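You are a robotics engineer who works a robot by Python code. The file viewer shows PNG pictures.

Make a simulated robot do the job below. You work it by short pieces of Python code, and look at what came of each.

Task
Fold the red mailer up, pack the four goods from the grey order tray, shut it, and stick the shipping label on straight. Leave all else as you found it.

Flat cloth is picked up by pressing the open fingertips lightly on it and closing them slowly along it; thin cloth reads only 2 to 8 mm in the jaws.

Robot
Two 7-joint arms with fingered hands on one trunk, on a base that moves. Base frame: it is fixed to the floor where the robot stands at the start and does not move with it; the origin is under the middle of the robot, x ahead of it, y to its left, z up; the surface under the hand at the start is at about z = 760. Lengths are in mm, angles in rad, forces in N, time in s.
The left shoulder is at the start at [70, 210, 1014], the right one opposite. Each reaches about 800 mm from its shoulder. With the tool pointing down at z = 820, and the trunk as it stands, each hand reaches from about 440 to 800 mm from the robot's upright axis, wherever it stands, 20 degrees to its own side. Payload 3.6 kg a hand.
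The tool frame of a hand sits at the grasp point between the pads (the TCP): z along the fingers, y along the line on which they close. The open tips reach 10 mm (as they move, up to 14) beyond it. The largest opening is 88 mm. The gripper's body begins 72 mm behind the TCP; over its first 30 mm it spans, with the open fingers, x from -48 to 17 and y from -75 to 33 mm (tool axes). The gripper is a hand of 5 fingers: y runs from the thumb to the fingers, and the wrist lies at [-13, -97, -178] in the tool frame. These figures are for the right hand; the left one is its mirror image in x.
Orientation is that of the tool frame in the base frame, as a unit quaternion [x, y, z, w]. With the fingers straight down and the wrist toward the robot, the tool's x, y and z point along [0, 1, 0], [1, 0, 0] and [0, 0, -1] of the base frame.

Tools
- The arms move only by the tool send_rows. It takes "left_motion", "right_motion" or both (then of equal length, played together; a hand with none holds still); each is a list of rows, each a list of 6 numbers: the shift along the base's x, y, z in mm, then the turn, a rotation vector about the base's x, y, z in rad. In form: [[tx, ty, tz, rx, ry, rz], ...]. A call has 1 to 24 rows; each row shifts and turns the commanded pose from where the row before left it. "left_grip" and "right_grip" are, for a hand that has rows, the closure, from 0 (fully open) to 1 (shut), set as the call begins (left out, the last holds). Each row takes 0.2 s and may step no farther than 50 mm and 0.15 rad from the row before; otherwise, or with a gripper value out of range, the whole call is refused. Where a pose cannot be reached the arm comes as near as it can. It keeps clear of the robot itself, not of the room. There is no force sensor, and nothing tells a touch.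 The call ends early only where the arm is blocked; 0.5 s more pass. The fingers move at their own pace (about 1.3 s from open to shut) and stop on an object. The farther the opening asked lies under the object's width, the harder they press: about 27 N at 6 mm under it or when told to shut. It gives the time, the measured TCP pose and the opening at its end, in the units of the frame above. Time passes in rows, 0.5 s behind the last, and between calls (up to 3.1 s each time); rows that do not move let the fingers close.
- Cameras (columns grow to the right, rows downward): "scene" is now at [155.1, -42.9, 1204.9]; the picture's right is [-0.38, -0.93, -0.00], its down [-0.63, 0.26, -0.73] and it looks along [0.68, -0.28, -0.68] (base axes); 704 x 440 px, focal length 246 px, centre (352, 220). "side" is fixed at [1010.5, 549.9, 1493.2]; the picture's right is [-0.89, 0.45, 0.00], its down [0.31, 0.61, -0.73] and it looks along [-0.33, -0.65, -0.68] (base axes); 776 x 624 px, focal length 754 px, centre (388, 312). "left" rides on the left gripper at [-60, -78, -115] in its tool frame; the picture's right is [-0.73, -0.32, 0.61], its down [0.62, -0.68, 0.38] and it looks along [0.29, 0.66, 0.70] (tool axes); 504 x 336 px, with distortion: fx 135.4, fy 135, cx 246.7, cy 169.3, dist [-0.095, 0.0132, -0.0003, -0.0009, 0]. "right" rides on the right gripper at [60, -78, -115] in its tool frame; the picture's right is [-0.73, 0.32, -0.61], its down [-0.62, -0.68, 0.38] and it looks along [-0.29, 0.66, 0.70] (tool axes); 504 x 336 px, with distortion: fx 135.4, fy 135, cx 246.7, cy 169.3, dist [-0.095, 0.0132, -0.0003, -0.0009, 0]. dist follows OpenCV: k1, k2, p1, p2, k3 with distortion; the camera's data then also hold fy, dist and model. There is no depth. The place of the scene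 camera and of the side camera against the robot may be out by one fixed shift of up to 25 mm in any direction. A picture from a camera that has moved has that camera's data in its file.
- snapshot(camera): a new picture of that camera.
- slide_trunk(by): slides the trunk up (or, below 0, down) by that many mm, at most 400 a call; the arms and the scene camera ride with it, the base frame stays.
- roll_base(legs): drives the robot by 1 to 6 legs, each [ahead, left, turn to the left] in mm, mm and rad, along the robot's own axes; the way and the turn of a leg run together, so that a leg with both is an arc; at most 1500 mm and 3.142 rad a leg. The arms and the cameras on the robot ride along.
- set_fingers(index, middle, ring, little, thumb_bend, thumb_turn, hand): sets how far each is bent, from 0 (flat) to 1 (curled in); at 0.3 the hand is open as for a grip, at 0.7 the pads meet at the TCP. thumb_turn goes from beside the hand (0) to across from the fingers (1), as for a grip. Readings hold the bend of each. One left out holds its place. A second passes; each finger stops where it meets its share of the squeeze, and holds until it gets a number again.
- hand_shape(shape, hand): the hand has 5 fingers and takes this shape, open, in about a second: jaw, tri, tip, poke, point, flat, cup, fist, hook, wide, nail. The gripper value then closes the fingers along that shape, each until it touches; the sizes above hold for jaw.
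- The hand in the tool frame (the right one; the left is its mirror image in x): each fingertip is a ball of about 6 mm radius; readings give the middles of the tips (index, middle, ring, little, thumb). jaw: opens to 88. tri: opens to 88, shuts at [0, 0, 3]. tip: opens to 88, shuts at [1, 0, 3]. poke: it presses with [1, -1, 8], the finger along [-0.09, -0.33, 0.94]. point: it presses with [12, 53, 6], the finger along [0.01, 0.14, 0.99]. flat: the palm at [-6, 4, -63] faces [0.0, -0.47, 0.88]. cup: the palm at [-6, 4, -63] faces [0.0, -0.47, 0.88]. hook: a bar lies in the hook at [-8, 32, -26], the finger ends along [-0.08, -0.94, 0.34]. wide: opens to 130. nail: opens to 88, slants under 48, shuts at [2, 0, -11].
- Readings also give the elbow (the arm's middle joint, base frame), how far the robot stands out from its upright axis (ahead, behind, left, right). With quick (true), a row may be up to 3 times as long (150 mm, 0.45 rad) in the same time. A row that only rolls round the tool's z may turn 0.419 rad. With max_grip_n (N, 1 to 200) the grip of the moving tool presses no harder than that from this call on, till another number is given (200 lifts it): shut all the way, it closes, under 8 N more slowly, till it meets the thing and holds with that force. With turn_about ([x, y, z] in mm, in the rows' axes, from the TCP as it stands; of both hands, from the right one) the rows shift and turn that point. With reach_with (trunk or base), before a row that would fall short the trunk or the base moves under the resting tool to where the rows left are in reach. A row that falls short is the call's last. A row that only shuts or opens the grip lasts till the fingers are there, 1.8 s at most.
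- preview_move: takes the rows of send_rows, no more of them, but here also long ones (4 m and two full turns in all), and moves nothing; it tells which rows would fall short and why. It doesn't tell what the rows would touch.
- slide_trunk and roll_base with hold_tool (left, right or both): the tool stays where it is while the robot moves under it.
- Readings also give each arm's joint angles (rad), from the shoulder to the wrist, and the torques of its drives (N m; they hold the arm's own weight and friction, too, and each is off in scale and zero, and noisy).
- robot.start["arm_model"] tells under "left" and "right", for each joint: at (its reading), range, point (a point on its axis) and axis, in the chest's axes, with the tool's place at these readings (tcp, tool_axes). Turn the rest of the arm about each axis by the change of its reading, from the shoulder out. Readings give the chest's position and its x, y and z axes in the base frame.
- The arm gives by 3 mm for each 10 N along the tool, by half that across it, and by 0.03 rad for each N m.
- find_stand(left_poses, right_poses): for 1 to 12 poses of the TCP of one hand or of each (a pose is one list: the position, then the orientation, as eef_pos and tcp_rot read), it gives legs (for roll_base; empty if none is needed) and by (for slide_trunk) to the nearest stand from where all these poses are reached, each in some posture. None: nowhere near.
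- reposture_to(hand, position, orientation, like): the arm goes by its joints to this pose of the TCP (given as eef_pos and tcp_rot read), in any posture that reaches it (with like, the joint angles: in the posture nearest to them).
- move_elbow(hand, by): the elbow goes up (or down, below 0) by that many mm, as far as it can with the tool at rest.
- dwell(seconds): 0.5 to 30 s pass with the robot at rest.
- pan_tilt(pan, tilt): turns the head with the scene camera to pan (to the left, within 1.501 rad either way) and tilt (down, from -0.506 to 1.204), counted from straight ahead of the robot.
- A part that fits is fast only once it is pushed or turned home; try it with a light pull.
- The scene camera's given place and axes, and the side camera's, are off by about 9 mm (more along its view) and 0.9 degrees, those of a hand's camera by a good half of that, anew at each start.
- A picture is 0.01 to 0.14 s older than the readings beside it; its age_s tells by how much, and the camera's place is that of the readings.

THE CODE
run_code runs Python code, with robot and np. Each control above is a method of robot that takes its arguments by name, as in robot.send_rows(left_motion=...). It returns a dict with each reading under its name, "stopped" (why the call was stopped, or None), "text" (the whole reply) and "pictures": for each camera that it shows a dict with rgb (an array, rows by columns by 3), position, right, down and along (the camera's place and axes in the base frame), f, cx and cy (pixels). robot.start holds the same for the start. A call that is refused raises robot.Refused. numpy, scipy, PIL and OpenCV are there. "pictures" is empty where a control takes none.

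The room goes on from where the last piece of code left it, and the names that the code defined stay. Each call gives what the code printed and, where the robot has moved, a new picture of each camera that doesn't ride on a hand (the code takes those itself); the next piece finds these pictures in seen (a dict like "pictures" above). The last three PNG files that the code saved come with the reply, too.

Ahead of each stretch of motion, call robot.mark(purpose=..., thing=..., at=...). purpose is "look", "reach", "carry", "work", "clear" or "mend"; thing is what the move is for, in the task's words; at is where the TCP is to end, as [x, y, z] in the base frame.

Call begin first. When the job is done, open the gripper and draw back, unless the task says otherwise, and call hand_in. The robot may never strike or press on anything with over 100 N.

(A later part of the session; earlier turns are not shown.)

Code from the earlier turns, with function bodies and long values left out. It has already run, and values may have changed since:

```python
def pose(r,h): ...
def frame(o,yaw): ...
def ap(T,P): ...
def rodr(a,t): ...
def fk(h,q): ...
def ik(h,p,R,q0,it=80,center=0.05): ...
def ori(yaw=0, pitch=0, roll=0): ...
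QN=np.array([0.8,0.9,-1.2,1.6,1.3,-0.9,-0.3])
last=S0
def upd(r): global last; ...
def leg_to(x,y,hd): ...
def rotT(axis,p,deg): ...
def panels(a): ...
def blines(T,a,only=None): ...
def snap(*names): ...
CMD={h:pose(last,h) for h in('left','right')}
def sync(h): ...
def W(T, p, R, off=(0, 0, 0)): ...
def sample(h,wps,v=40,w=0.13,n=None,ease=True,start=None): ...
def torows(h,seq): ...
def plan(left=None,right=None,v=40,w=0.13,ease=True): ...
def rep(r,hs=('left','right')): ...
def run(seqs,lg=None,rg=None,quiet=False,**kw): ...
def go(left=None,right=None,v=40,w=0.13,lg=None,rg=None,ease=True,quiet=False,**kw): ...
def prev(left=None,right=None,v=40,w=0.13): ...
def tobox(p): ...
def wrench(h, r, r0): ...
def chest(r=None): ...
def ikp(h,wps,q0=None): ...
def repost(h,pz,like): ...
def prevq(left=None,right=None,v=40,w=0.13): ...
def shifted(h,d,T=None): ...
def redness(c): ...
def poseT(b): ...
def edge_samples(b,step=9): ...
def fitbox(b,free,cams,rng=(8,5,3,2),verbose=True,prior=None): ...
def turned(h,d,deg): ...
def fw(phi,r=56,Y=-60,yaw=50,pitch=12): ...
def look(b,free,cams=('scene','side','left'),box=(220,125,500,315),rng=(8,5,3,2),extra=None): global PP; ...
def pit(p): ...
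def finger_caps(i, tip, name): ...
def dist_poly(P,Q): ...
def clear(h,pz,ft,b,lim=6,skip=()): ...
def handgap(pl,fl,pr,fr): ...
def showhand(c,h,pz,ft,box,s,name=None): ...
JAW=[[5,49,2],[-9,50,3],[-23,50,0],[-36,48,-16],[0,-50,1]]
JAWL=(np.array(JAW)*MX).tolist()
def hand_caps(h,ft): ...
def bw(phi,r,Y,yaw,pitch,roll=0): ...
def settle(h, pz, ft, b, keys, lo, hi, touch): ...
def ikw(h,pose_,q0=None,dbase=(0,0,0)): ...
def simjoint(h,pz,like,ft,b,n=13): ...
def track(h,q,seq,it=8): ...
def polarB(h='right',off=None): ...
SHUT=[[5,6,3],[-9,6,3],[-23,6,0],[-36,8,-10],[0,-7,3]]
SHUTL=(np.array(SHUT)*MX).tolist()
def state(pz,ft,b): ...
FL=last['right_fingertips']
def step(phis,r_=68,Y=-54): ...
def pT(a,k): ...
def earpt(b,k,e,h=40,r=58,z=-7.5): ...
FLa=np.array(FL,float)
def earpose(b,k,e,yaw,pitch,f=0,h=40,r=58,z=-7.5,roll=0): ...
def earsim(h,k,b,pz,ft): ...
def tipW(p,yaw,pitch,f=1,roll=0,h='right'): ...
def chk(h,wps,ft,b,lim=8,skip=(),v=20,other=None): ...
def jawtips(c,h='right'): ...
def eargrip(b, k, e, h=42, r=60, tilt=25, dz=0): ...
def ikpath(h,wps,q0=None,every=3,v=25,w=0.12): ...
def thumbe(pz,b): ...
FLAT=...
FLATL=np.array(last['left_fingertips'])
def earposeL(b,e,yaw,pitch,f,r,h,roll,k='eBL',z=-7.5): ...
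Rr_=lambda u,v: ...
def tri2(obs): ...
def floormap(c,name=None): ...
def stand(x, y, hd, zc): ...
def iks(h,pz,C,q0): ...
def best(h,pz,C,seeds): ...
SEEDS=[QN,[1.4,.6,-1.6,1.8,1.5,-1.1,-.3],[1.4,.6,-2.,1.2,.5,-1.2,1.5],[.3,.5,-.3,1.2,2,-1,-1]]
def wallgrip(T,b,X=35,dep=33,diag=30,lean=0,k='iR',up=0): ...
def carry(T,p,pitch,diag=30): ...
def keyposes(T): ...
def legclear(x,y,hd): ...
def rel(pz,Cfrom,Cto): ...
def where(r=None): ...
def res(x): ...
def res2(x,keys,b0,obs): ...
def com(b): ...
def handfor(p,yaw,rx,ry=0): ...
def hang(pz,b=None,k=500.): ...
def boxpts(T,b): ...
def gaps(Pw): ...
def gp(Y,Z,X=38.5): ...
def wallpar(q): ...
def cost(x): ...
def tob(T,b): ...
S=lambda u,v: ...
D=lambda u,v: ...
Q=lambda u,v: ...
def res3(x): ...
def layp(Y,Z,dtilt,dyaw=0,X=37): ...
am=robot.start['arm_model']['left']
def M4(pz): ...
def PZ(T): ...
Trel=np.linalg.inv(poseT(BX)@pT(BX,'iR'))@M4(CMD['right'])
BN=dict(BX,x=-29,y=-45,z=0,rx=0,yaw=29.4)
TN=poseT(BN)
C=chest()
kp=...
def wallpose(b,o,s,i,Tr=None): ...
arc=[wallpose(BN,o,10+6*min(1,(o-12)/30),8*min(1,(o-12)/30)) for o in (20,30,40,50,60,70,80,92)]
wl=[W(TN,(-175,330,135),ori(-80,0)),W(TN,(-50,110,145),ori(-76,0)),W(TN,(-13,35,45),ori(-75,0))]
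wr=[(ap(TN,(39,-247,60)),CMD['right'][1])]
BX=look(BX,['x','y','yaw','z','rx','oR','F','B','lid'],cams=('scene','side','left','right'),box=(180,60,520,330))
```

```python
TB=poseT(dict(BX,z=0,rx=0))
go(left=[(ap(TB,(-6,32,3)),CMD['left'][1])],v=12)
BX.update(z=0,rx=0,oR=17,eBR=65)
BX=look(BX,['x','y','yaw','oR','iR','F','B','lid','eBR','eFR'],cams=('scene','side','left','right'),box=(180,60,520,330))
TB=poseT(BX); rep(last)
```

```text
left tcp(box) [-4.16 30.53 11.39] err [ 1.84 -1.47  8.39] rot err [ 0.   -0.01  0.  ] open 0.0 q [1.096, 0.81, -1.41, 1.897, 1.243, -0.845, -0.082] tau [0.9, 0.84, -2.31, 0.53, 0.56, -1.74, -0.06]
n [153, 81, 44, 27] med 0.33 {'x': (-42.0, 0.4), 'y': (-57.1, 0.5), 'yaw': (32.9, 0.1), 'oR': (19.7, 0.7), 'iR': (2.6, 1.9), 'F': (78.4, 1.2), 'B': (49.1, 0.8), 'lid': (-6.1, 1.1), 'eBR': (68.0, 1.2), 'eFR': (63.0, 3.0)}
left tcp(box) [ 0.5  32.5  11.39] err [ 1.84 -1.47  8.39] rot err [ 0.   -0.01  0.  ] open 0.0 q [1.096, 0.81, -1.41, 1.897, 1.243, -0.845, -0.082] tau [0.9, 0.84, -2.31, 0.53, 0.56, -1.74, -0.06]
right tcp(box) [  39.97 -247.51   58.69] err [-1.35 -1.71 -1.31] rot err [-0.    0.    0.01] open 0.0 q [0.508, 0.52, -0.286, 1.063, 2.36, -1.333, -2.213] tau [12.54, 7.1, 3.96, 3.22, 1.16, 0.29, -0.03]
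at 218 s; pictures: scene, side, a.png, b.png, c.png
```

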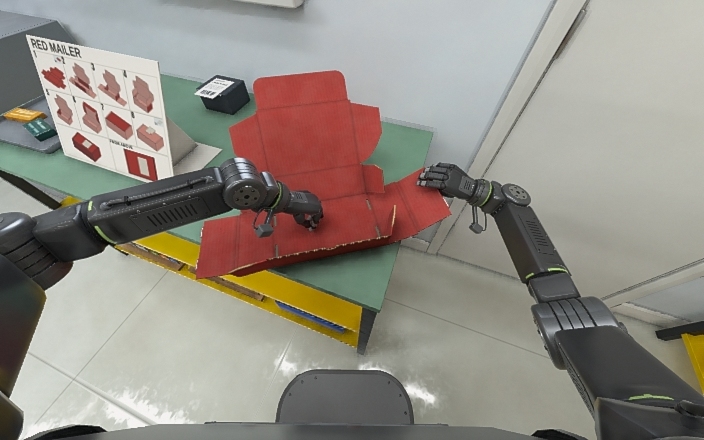

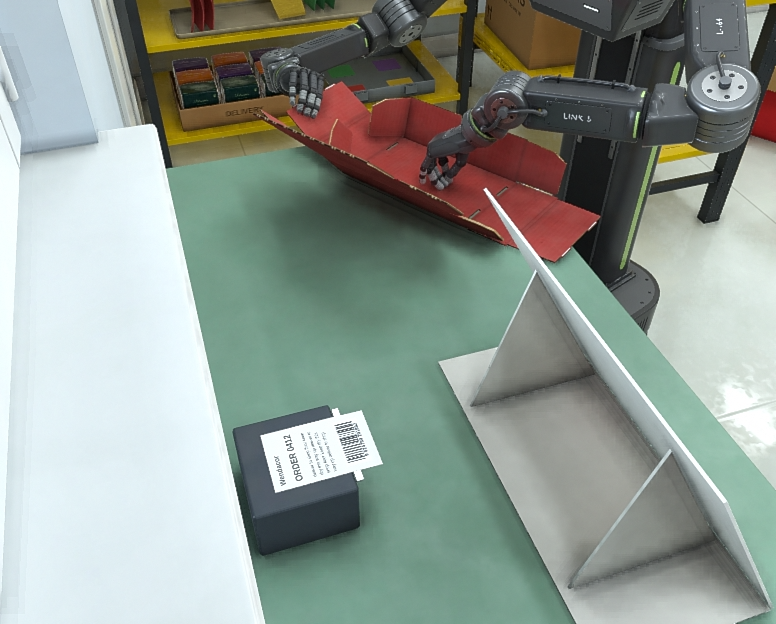

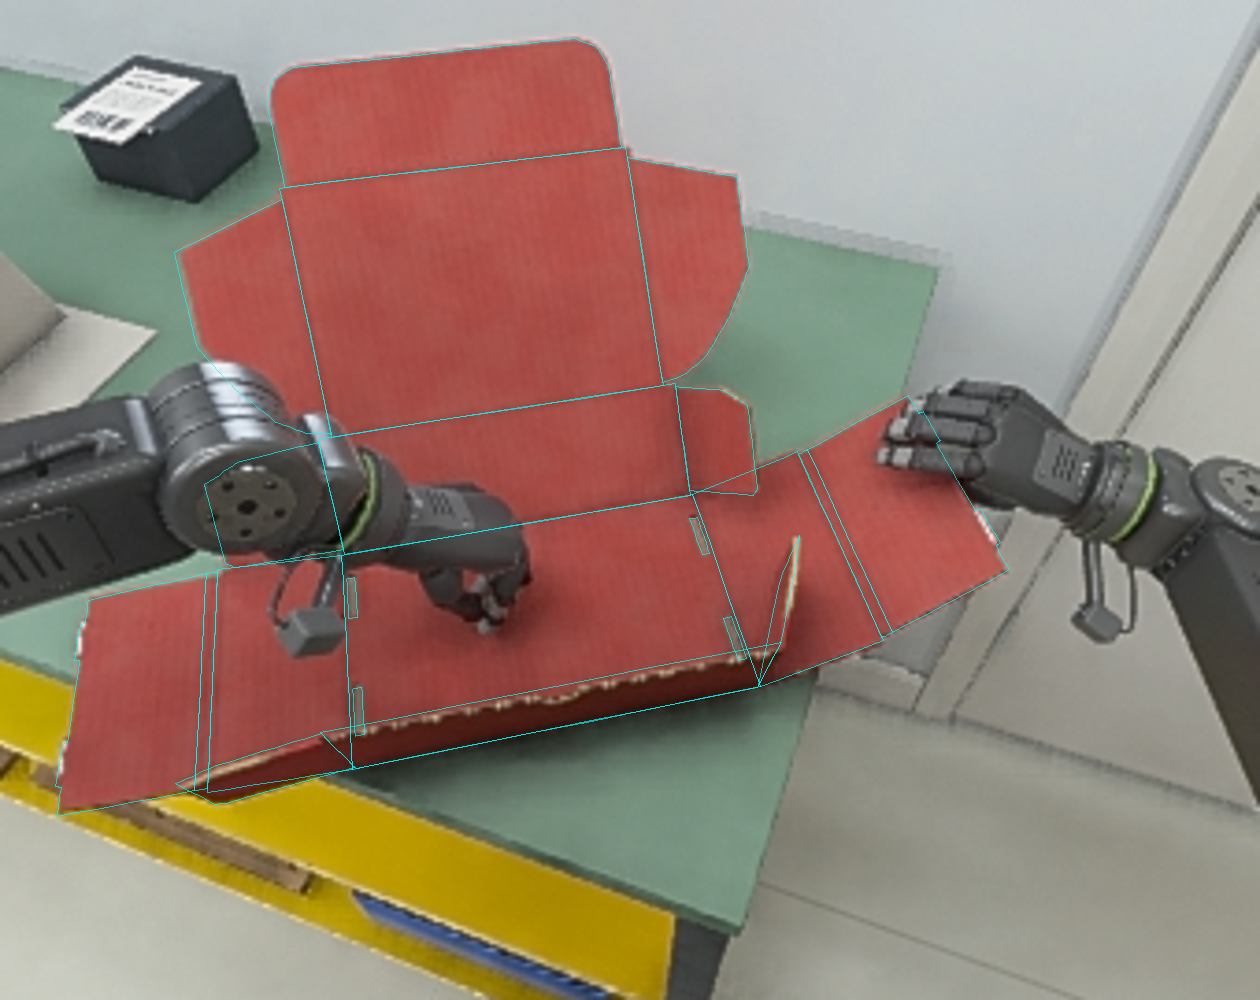

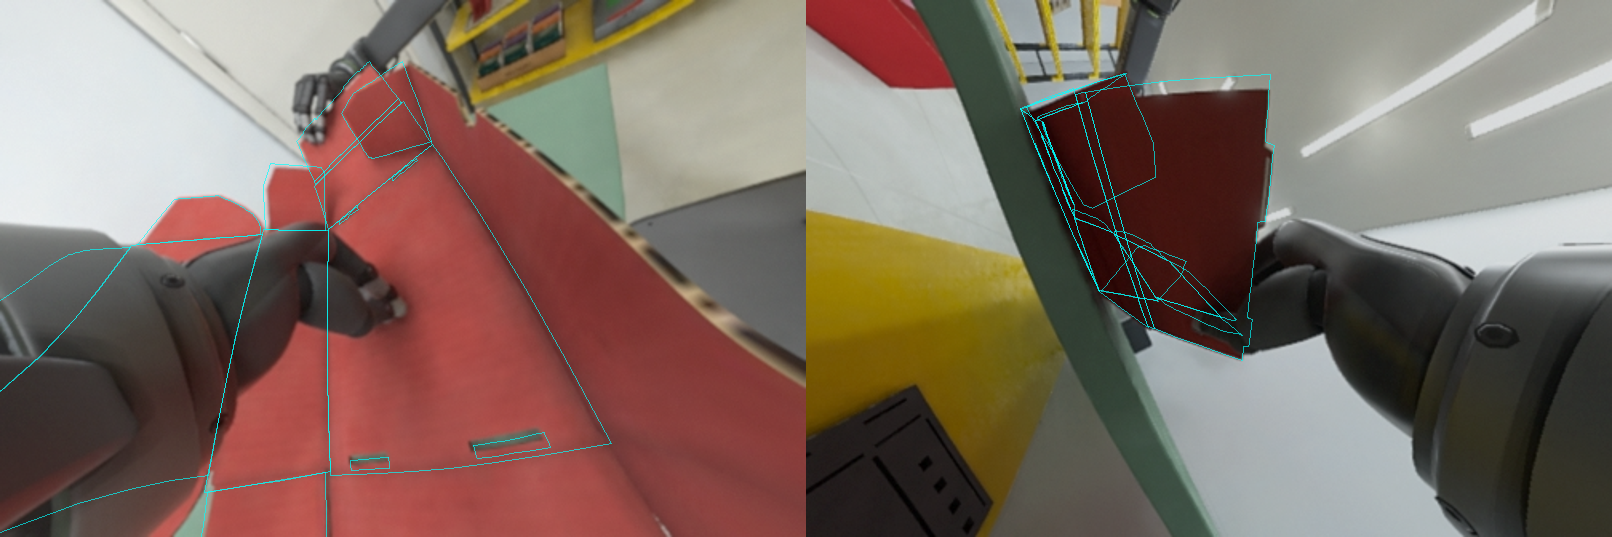

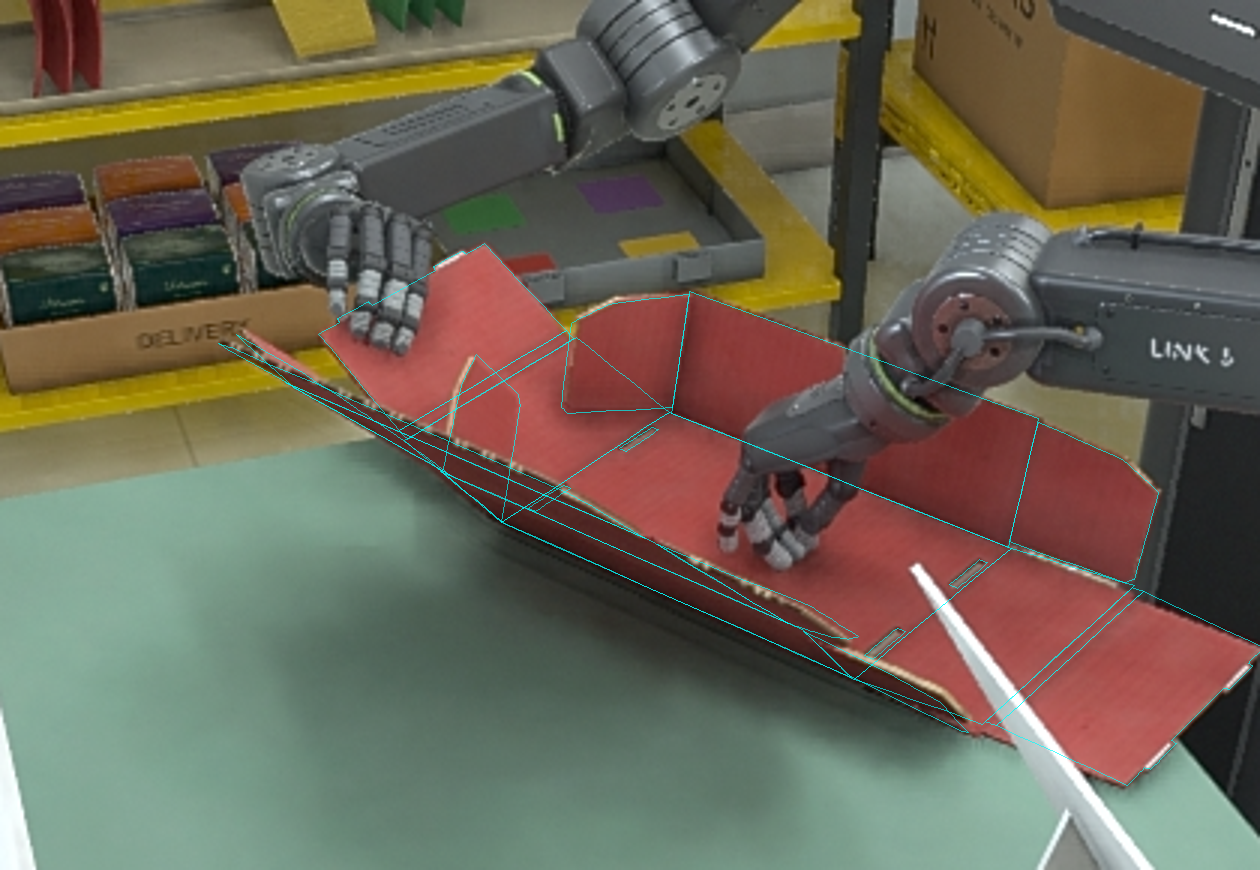

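```python
Trel=np.linalg.inv(poseT(BX)@pT(BX,'iR'))@M4(CMD['right']); print(np.round(Trel,2))
o0,s0,i0=BX['oR'],BX['sR'],BX['iR']
arc=[wallpose(BX,o,s0+5*min(1,(o-o0)/30),i0+8*min(1,(o-o0)/30)) for o in np.linspace(o0,93,9)[1:]]
print([np.round(tobox(a[0])) for a in arc]); print(handgap(pose(last,'left'),SHUTL,arc[-1],SHUT)); print(prevq(right=arc))
robot.mark(purpose='work',thing='right side wall of the red mailer',at=[float(x) for x in arc[-1][0]])
go(right=arc,v=18,w=0.11)
BX.update(oR=93,sR=15,iR=10,eFR=95,eBR=95)
BX=look(BX,['x','y','yaw','oR','iR','F','B','lid','eBR','eFR'],cams=('scene','side','left','right'),box=(180,60,520,330))
```

```text
[[  -0.71   -0.12    0.7    41.32]
 [   0.69    0.09    0.71 -261.1 ]
 [  -0.15    0.99    0.02    3.84]
 [   0.      0.      0.      1.  ]]
[array([  41., -232.,   81.]), array([  41., -215.,   99.]), array([  41., -194.,  113.]), array([  41., -175.,  122.]), array([  41., -154.,  129.]), array([  41., -134.,  132.]), array([  41., -113.,  131.]), array([ 41., -92., 128.])]
palm-middle 78
13 rows: every row is in reach
right tcp(box) [ 39.51 -95.09 128.59] err [-1.81 -3.34  0.79] rot err [-0.  0. -0.] open 0.0 q [1.237, 0.534, -1.234, 1.902, 1.019, -1.337, -1.07] tau [11.66, 0.91, 5.3, 1.07, -0.04, 0.64, -0.04]
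n [162, 116, 39, 95] med 0.38 {'x': (-42.3, 0.4), 'y': (-57.3, 0.5), 'yaw': (32.7, 0.1), 'oR': (92.8, 0.4), 'iR': (9.5, 1.2), 'F': (75.8, 0.4), 'B': (47.0, 0.5), 'lid': (-4.3, 0.7), 'eBR': (102.0, 1.8), 'eFR': (99.7, 22.2)}
at 222 s; pictures: scene, side, a.png, b.png, c.png
```

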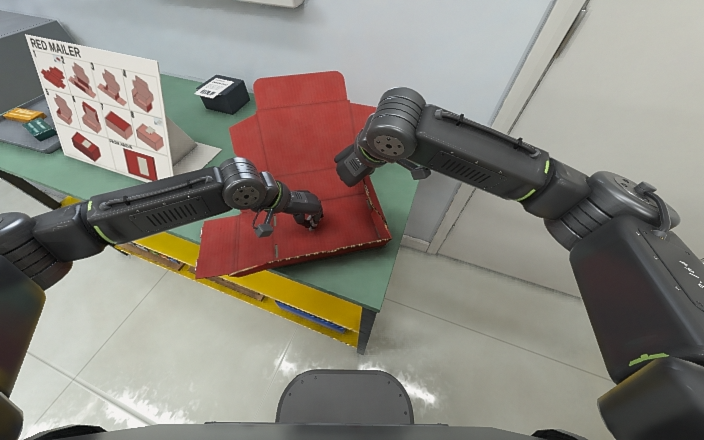

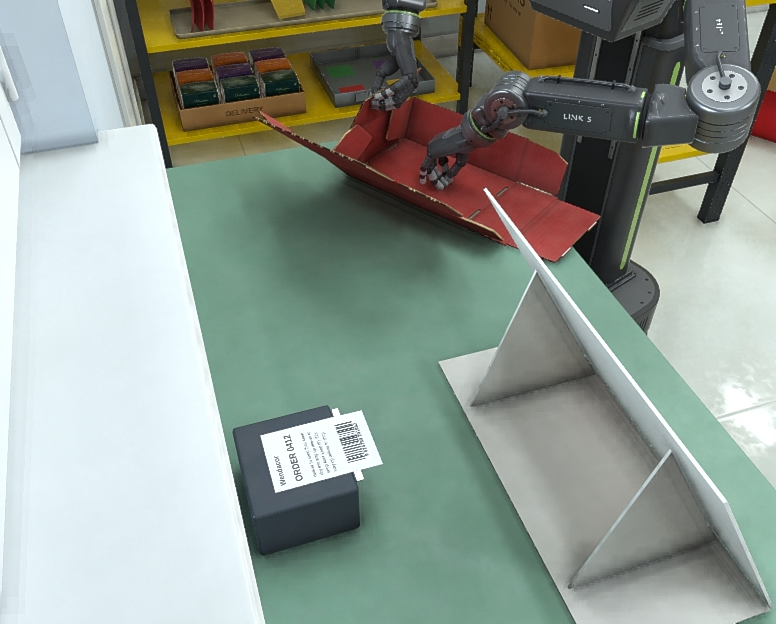

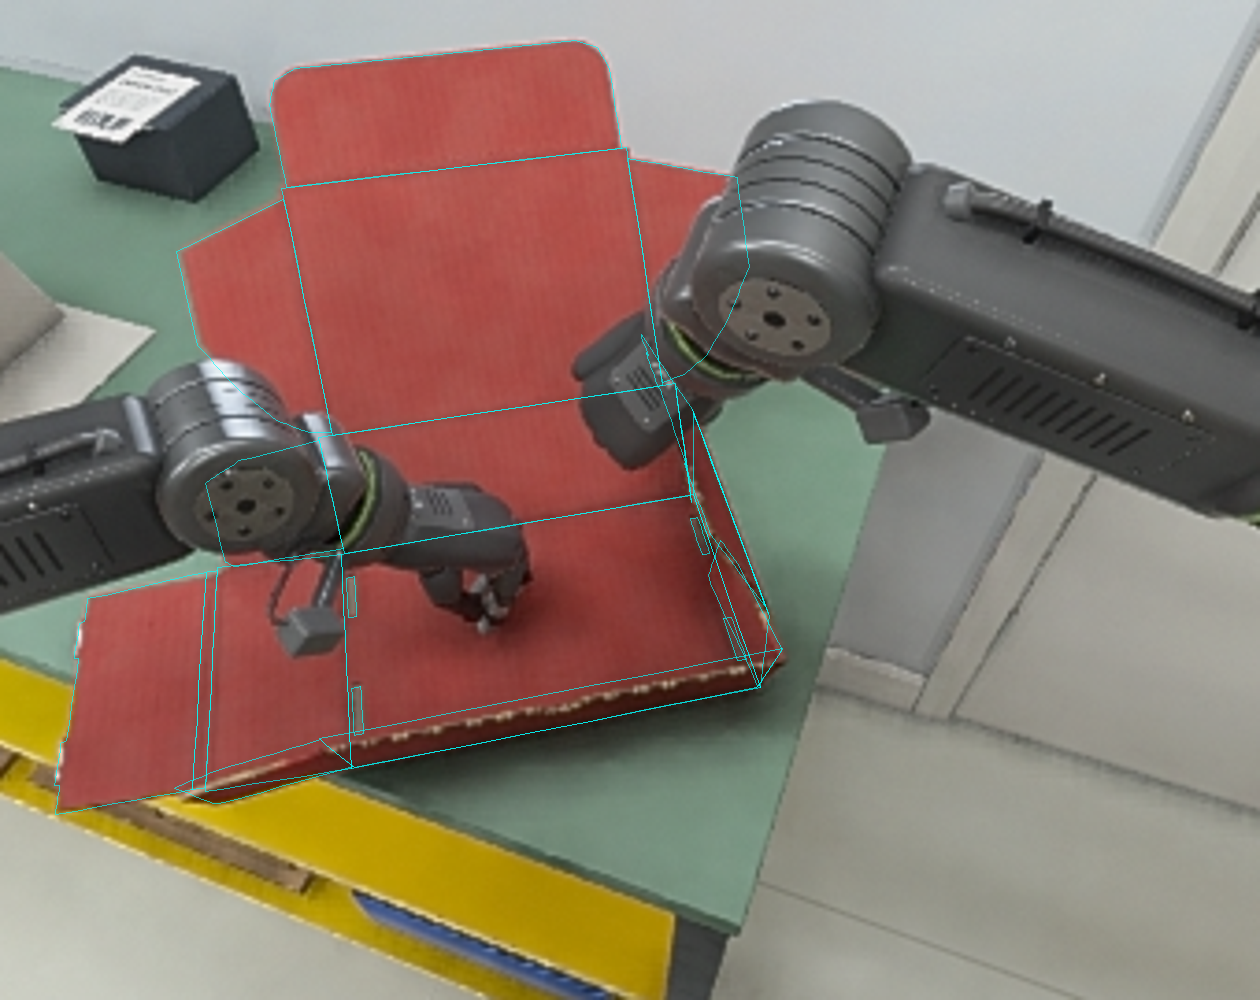

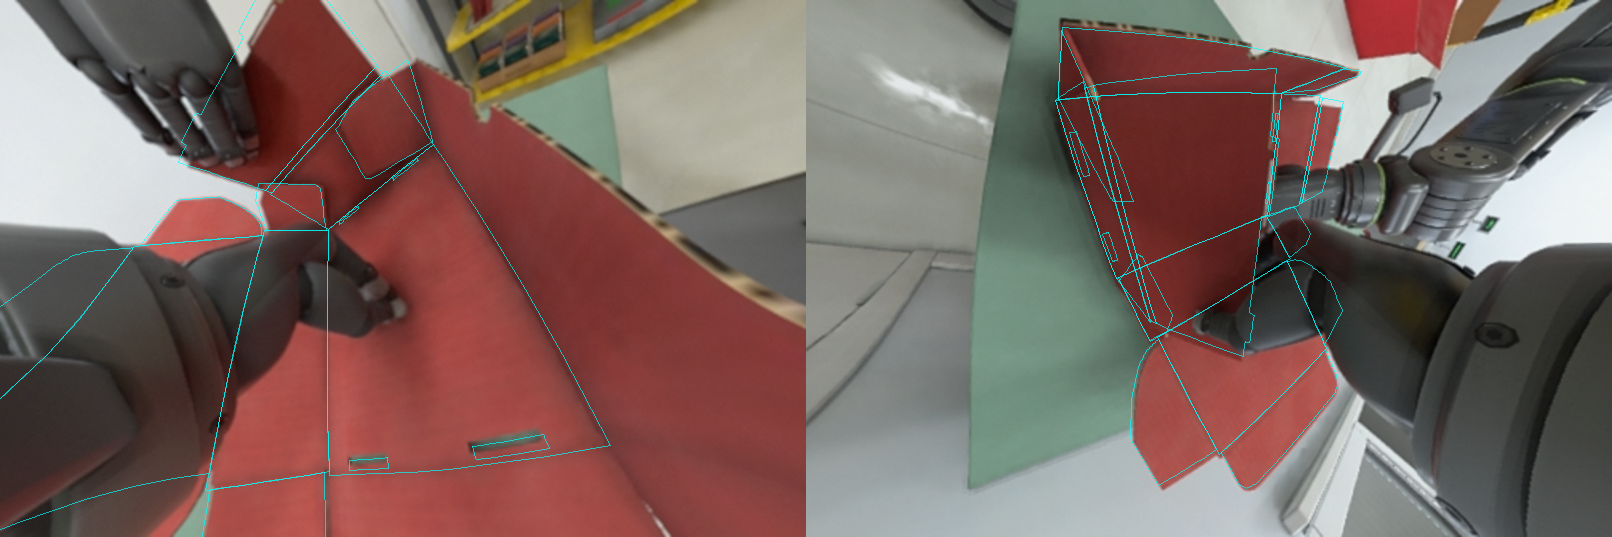

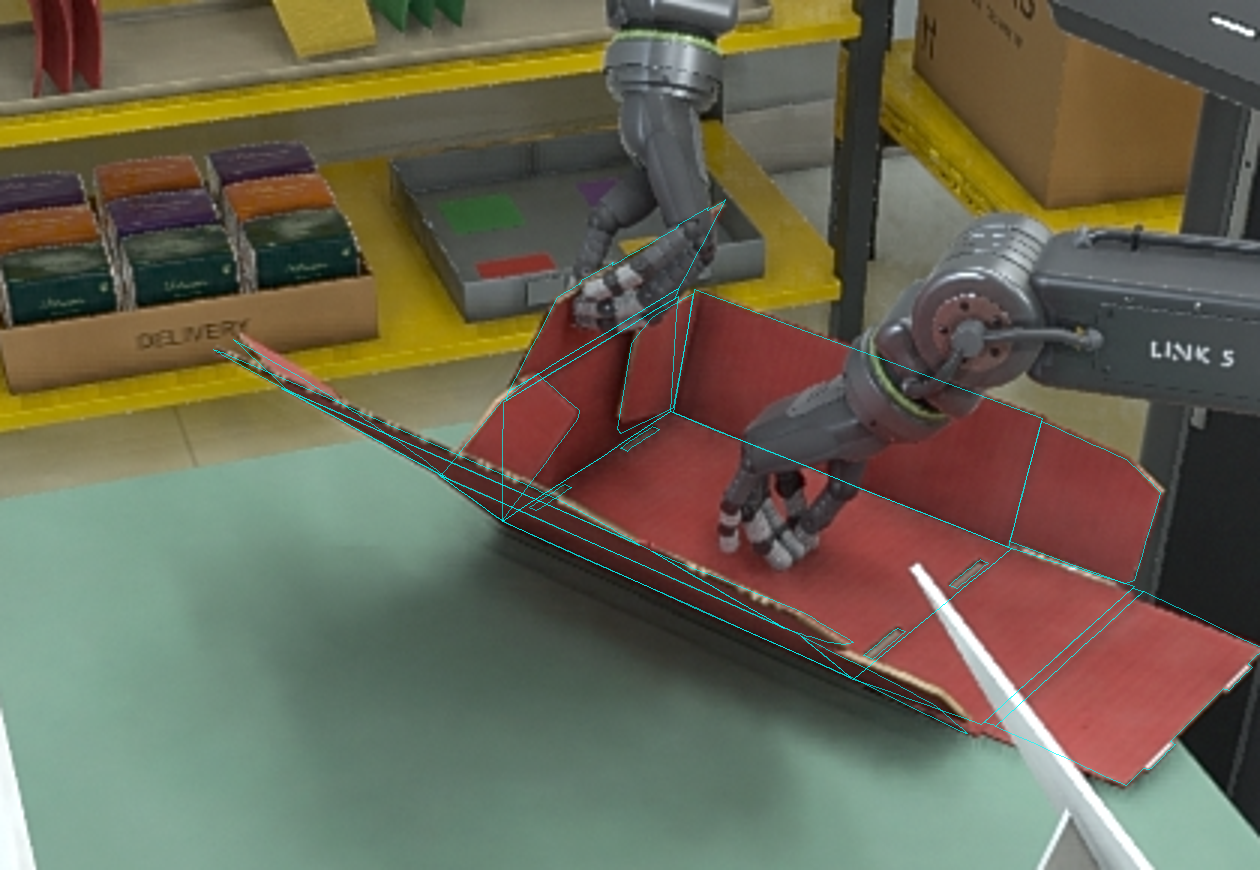

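```python
print('FLa',np.round(FLa,1).tolist()); print('FLATL',np.round(FLATL,1).tolist()); print('FL',np.round(FL,1).tolist()); print('FLAT',np.round(FLAT,1).tolist())
TB=poseT(BX); print(com(BX)[2])
bR=dict(BX,oR=72,sR=6,iR=2,eFR=84,eBR=78,F=75)
HALF=(np.array(JAW)*.45+np.array(SHUT)*.55)
p1=wallpose(BX,84,10,5); p2=wallpose(BX,75,6,2)
up=TB[:3,:3]@np.array([-0.25,-0.15,1.0])
p3=(p2[0]+up*58,p2[1])
p4=W(TB,(-10,-85,190),ori(50,22)); p5=W(TB,(-33,-52,110),ori(27,3)); p6=W(TB,(-35,-50,30),ori(25,0)); p7=W(TB,(-35,-50,3),ori(25,0))
wr=[p1,p2,p3,p4,p5,p6]
pl=pose(last,'left')
chk('right',wr,HALF,bR,lim=14,v=25,other=lambda pz:handgap(pl,SHUTL,pz,SHUT))
ikpath('right',wr+[p7],every=3); print(prevq(right=wr+[p7]))
```

```text
FLa [[10.3, 81.1, -21.8], [-9.4, 88.8, -16.3], [-28.4, 82.1, -19.6], [-44.1, 63.8, -30.8], [2.2, -16.2, 3.5]]
FLATL [[-9.6, 78.4, -18.3], [8.7, 88.9, -15.8], [26.7, 81.9, -19.9], [45.7, 63.0, -29.5], [-34.0, 47.1, -39.9]]
FL [[10.3, 81.1, -21.8], [-9.4, 88.8, -16.3], [-28.4, 82.1, -19.6], [-44.1, 63.8, -30.8], [2.2, -16.2, 3.5]]
FLAT [[9.3, 77.6, -17.2], [-9.4, 86.9, -13.9], [-27.0, 80.5, -18.1], [-45.3, 59.7, -25.1], [40.7, 42.1, -36.9]]
[68.41 13.24 60.09]
[  42. -103.  130.]  palm-middle 91
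[  41. -114.  133.] iR:thumb 9 palm-middle 105
[  41. -125.  134.] iR:thumb -5 palm-middle 119
[  41. -138.  134.] iR:thumb -5 palm-index 132
[  41. -149.  136.] iR:palm 5 palm-index 145
[  35. -153.  159.] iR:thumb 6 palm-index 160
[  29. -156.  182.]  palm-index 177
[  24. -152.  191.]  palm-index 180
[  20. -143.  191.]  wrist-index 174
[  15. -135.  191.]  wrist-index 167
[  11. -126.  191.]  wrist-index 160
[   6. -117.  191.]  wrist-index 154
[   2. -108.  190.]  wrist-index 149
[ -3. -99. 190.]  wrist-index 143
[ -7. -90. 190.]  wrist-index 137
[-12. -82. 183.]  wrist-index 127
[-18. -74. 163.]  palm-index 109
[-23. -66. 144.]  palm-index 90
[-29. -58. 124.]  palm-index 73
[-33. -52. 103.]  palm-index 57
[-34. -51.  79.]  palm-index 43
[-34. -51.  54.]  index-index 32
[-35. -50.  30.]  index-index 23
0 [  42. -102.  130.] ep  0 mg 0.44 [ 1.52  0.65 -1.58  1.9   1.23 -0.97 -0.98] elb [-239. -372.  310.]
3 [  41. -135.  134.] ep  0 mg 0.60 [ 1.22  0.83 -1.25  1.86  1.5  -0.82 -1.29] elb [-294. -406.  253.]
6 [  31. -155.  176.] ep  0 mg 0.55 [ 1.13  0.9  -1.05  1.88  1.69 -0.86 -1.39] elb [-318. -418.  246.]
9 [  17. -138.  191.] ep  0 mg 0.58 [ 1.19  0.91 -1.08  1.93  1.66 -0.83 -1.01] elb [-315. -420.  257.]
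12 [   4. -113.  191.] ep  0 mg 0.53 [ 1.2   0.89 -1.11  1.99  1.56 -0.79 -0.54] elb [-310. -417.  258.]
15 [ -8. -88. 190.] ep  0 mg 0.47 [ 1.22  0.88 -1.15  2.04  1.44 -0.76 -0.05] elb [-305. -415.  259.]
18 [-24. -65. 141.] ep  0 mg 0.38 [ 1.39  0.79 -1.45  2.13  1.03 -0.91  0.62] elb [-274. -399.  283.]
21 [-34. -51.  78.] ep  0 mg 0.38 [ 1.43  0.65 -1.66  2.1   0.85 -1.03  0.96] elb [-242. -372.  284.]
24 [-35. -50.   3.] ep  0 mg 0.39 [ 1.18  0.61 -1.6   2.    0.68 -1.03  0.91] elb [-251. -360.  220.]
23 rows: every row is in reach
at 222 s; pictures: scene, side
```

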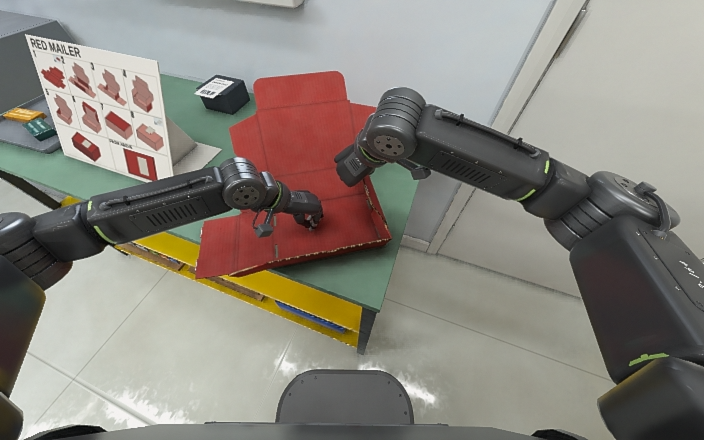

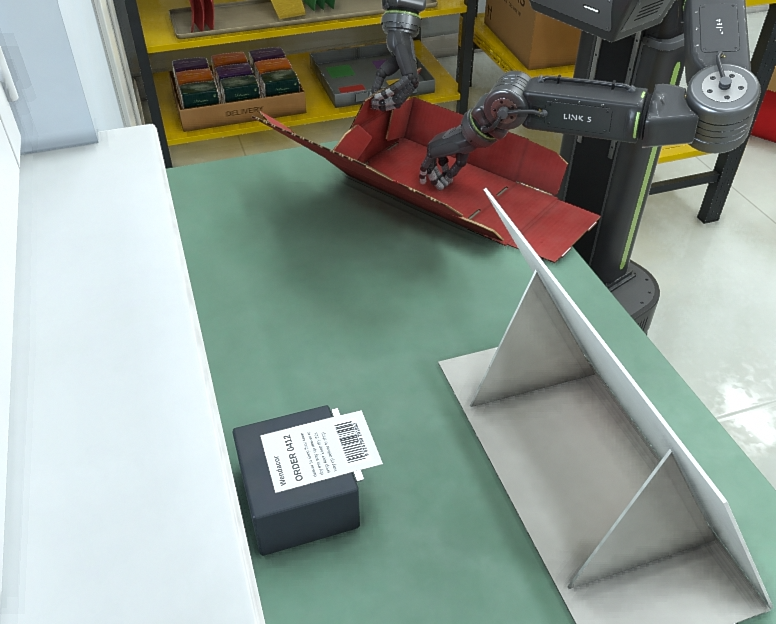

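```python
robot.mark(purpose='clear',thing='right side wall of the red mailer',at=[float(x) for x in p3[0]])
p3=(p2[0]+up*62,p2[1])
go(right=[p1,p2,p3],v=22,rg=0.55)
BX.update(bR)
BX=look(BX,['oR','iR','F','B','lid','eBR','eFR'],cams=('scene','side','left','right'),box=(180,60,520,330))
```

```text
right tcp(box) [  25.11 -161.49  195.89] err [-0.71 -3.22  0.5 ] rot err [-0.    0.    0.01] open 39.6 q [1.08, 0.888, -0.918, 1.897, 1.67, -0.962, -1.36] tau [11.43, 3.51, 5.13, 0.3, 0.13, 0.66, 0.08]
n [149, 103, 51, 114] med 0.59 {'oR': (40.0, 1.3), 'iR': (2.9, 2.7), 'F': (75.3, 0.4), 'B': (47.2, 0.6), 'lid': (-4.8, 0.8), 'eBR': (45.1, 3.7), 'eFR': (63.9, 5.6)}
at 225 s; pictures: scene, side, a.png, b.png, c.png
```

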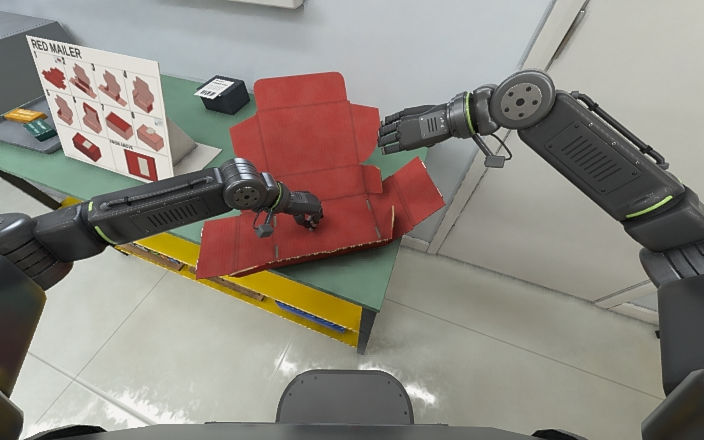

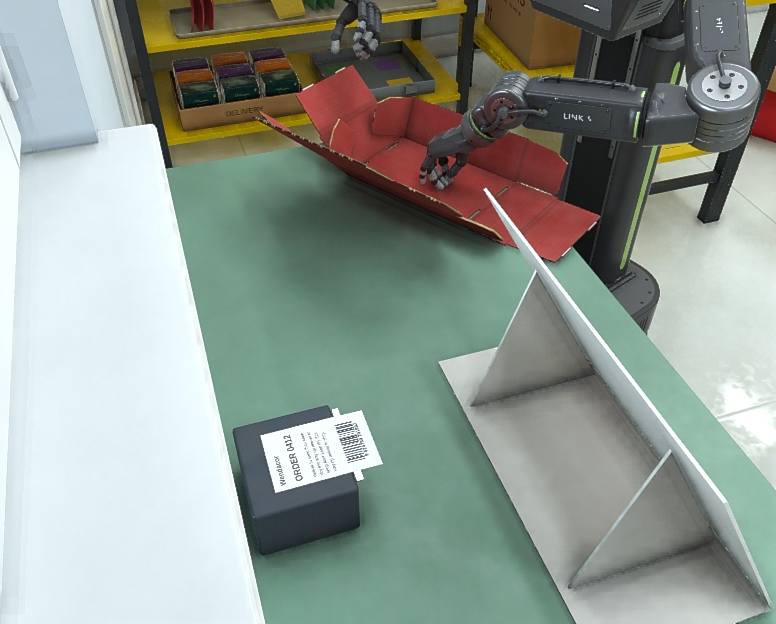

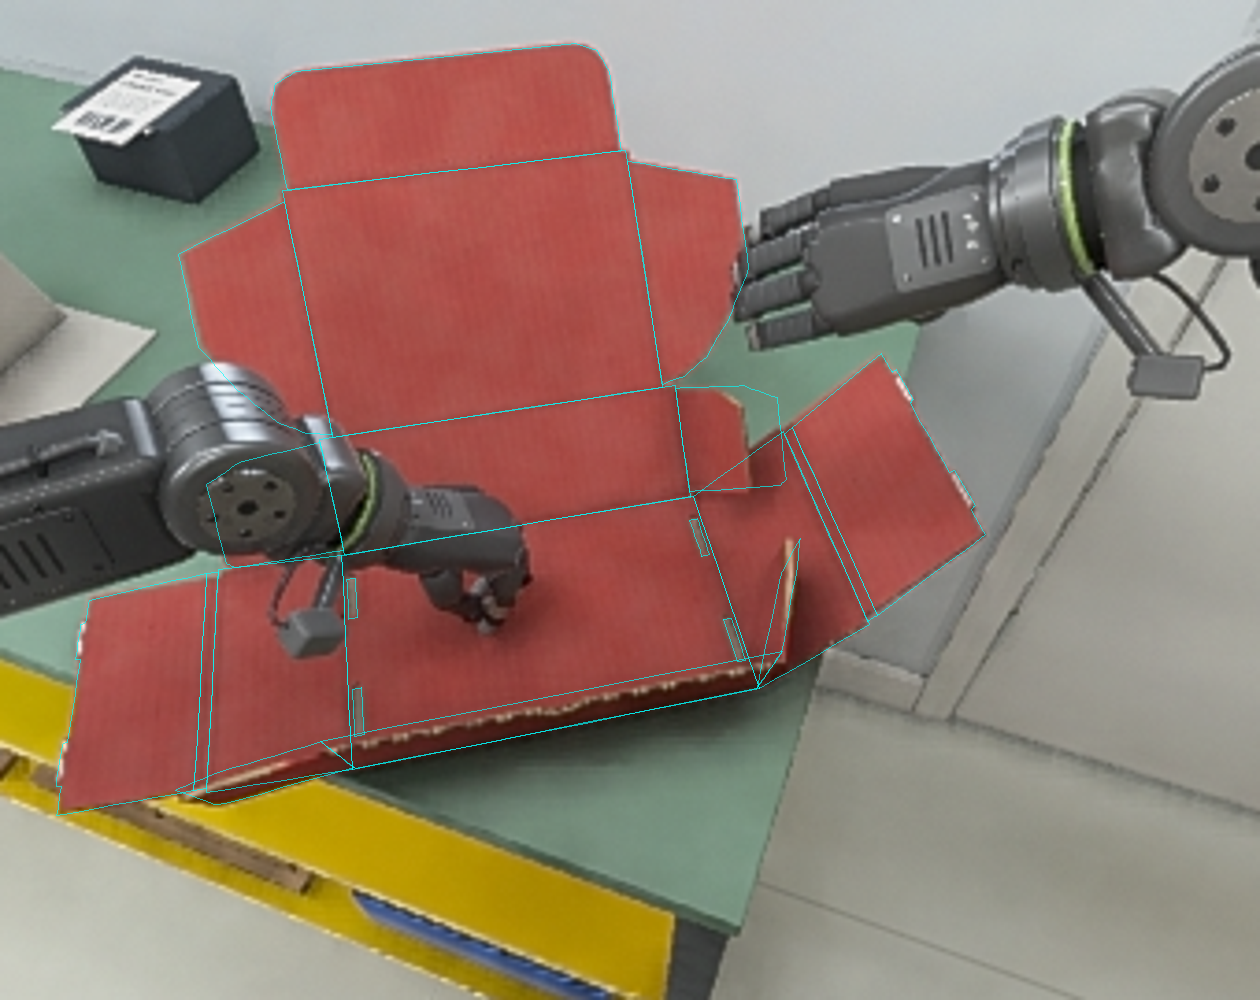

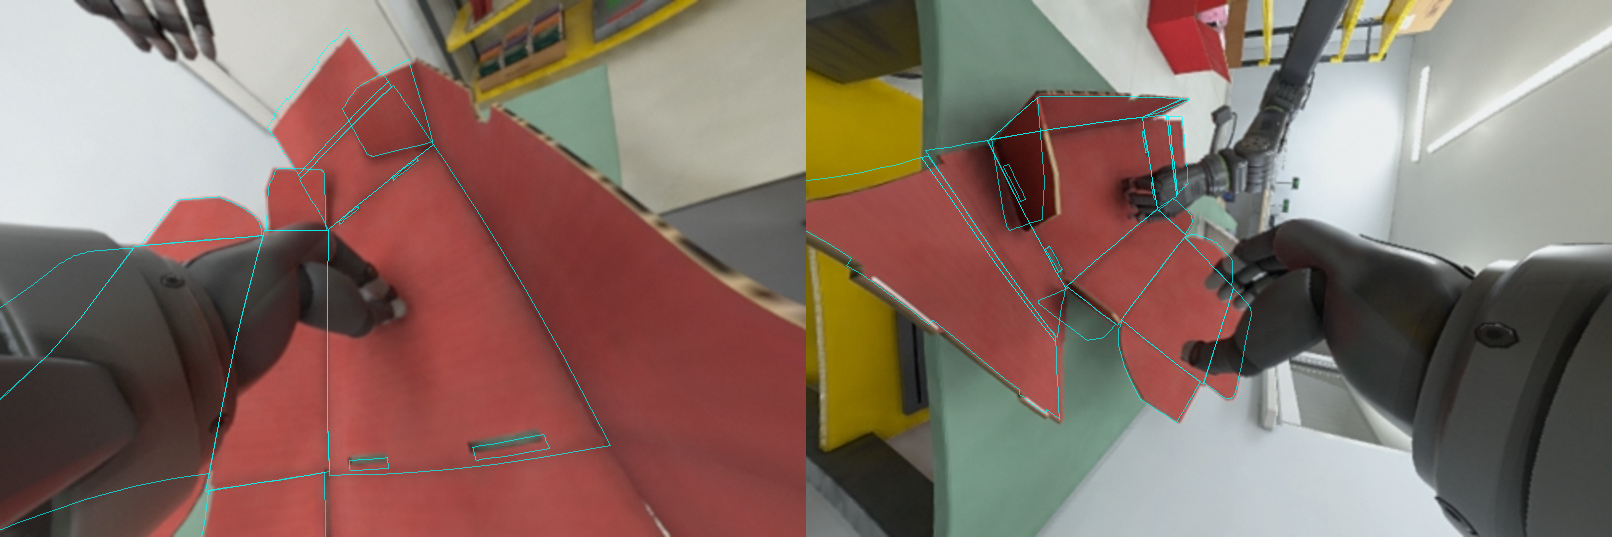

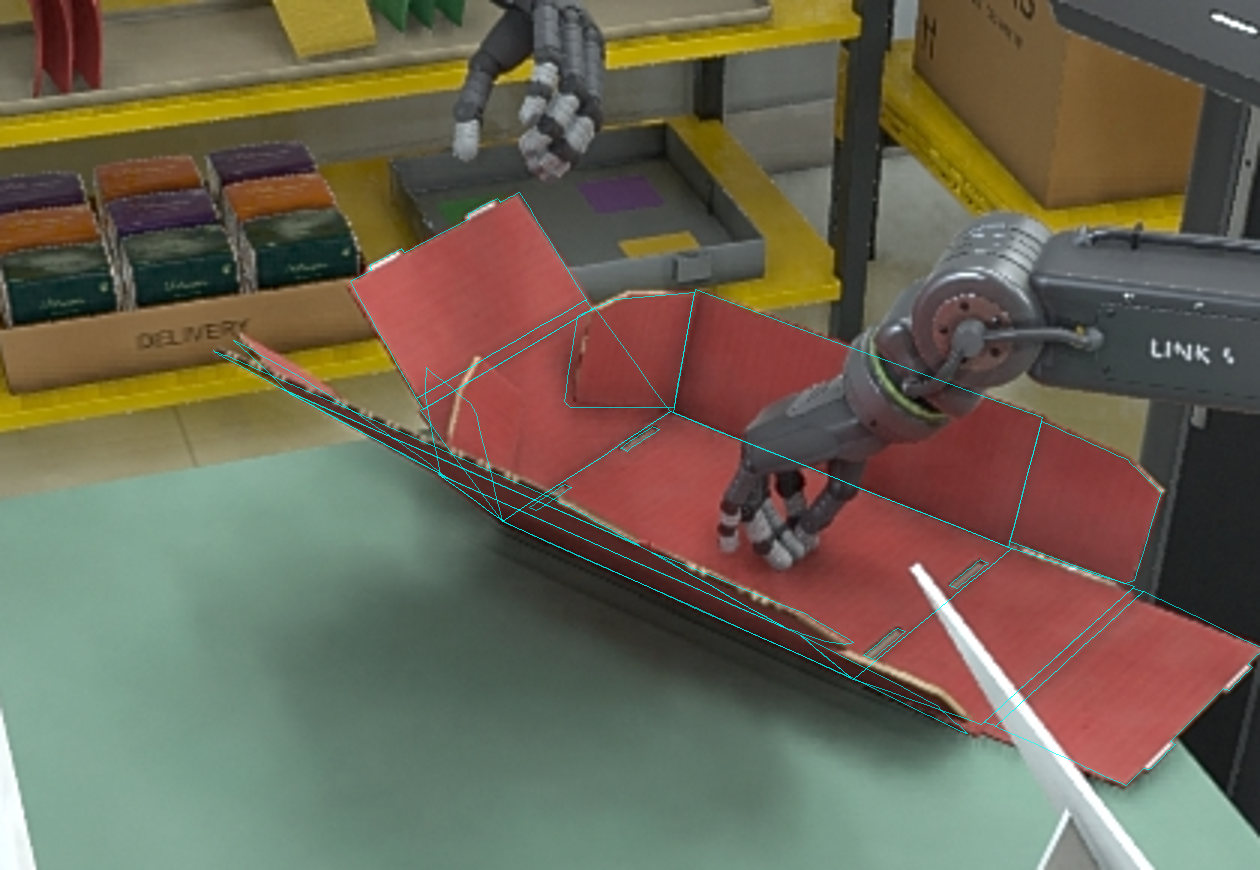

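```python
BX.update(eBR=73,eFR=69,F=74)
p4=W(TB,(-12,-88,165),ori(50,22)); p5=W(TB,(-33,-54,100),ori(30,3)); p6=W(TB,(-33,-50,28),ori(28,0)); p7=W(TB,(-33,-50,3),ori(28,0))
pl=pose(last,'left')
chk('right',[p4,p5,p6,p7],SHUT,BX,lim=14,v=40,other=lambda pz:handgap(pl,SHUTL,pz,SHUT))
robot.mark(purpose='reach',thing='base of the red mailer, to hold it down',at=[float(x) for x in p7[0]])
s=sample('right',[p4,p5,p6],35,0.13); s+=sample('right',[p7],10,0.13,ease=False,start=s[-1])
run({'right':s},rg=1.0)
BX=look(BX,['x','y','yaw','F','B','lid','eBL','eFL','oL'],cams=('scene','side','left','right'),box=(180,60,520,330))
```

```text
[  21. -150.  192.]  palm-index 180
[  17. -142.  188.]  wrist-index 172
[  12. -134.  185.]  wrist-index 164
[   8. -125.  181.]  wrist-index 157
[   4. -117.  178.]  wrist-index 149
[  -1. -109.  174.]  palm-index 142
[  -5. -101.  170.]  palm-index 134
[-10. -92. 167.]  palm-index 125
[-15. -84. 157.]  palm-index 113
[-20. -75. 140.]  palm-index 95
[-25. -66. 124.]  palm-index 79
[-31. -58. 107.]  palm-index 63
[-33. -53.  78.]  palm-index 43
[-33. -51.  41.]  index-index 26
[-33. -50.   3.] base:thumb -8 | bench:thumb -6 index-index 18
right tcp(box) [-32.12 -51.87  10.09] err [ 0.88 -1.87  7.09] rot err [ 0.01 -0.01  0.  ] open 0.0 q [0.962, 0.602, -1.321, 1.997, 0.688, -1.127, 0.656] tau [2.78, 3.63, -2.37, -0.86, 0.88, -1.12, 0.0]
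n [150, 93, 46, 85] med 0.35 {'x': (-42.0, 0.5), 'y': (-56.5, 0.4), 'yaw': (32.6, 0.1), 'F': (73.1, 1.3), 'B': (47.7, 0.6), 'lid': (-5.5, 0.8), 'eBL': (-0.3, 0.8), 'eFL': (-4.9, 0.6), 'oL': (4.4, 0.2)}
at 229 s; pictures: scene, side, a.png, b.png, c.png
```

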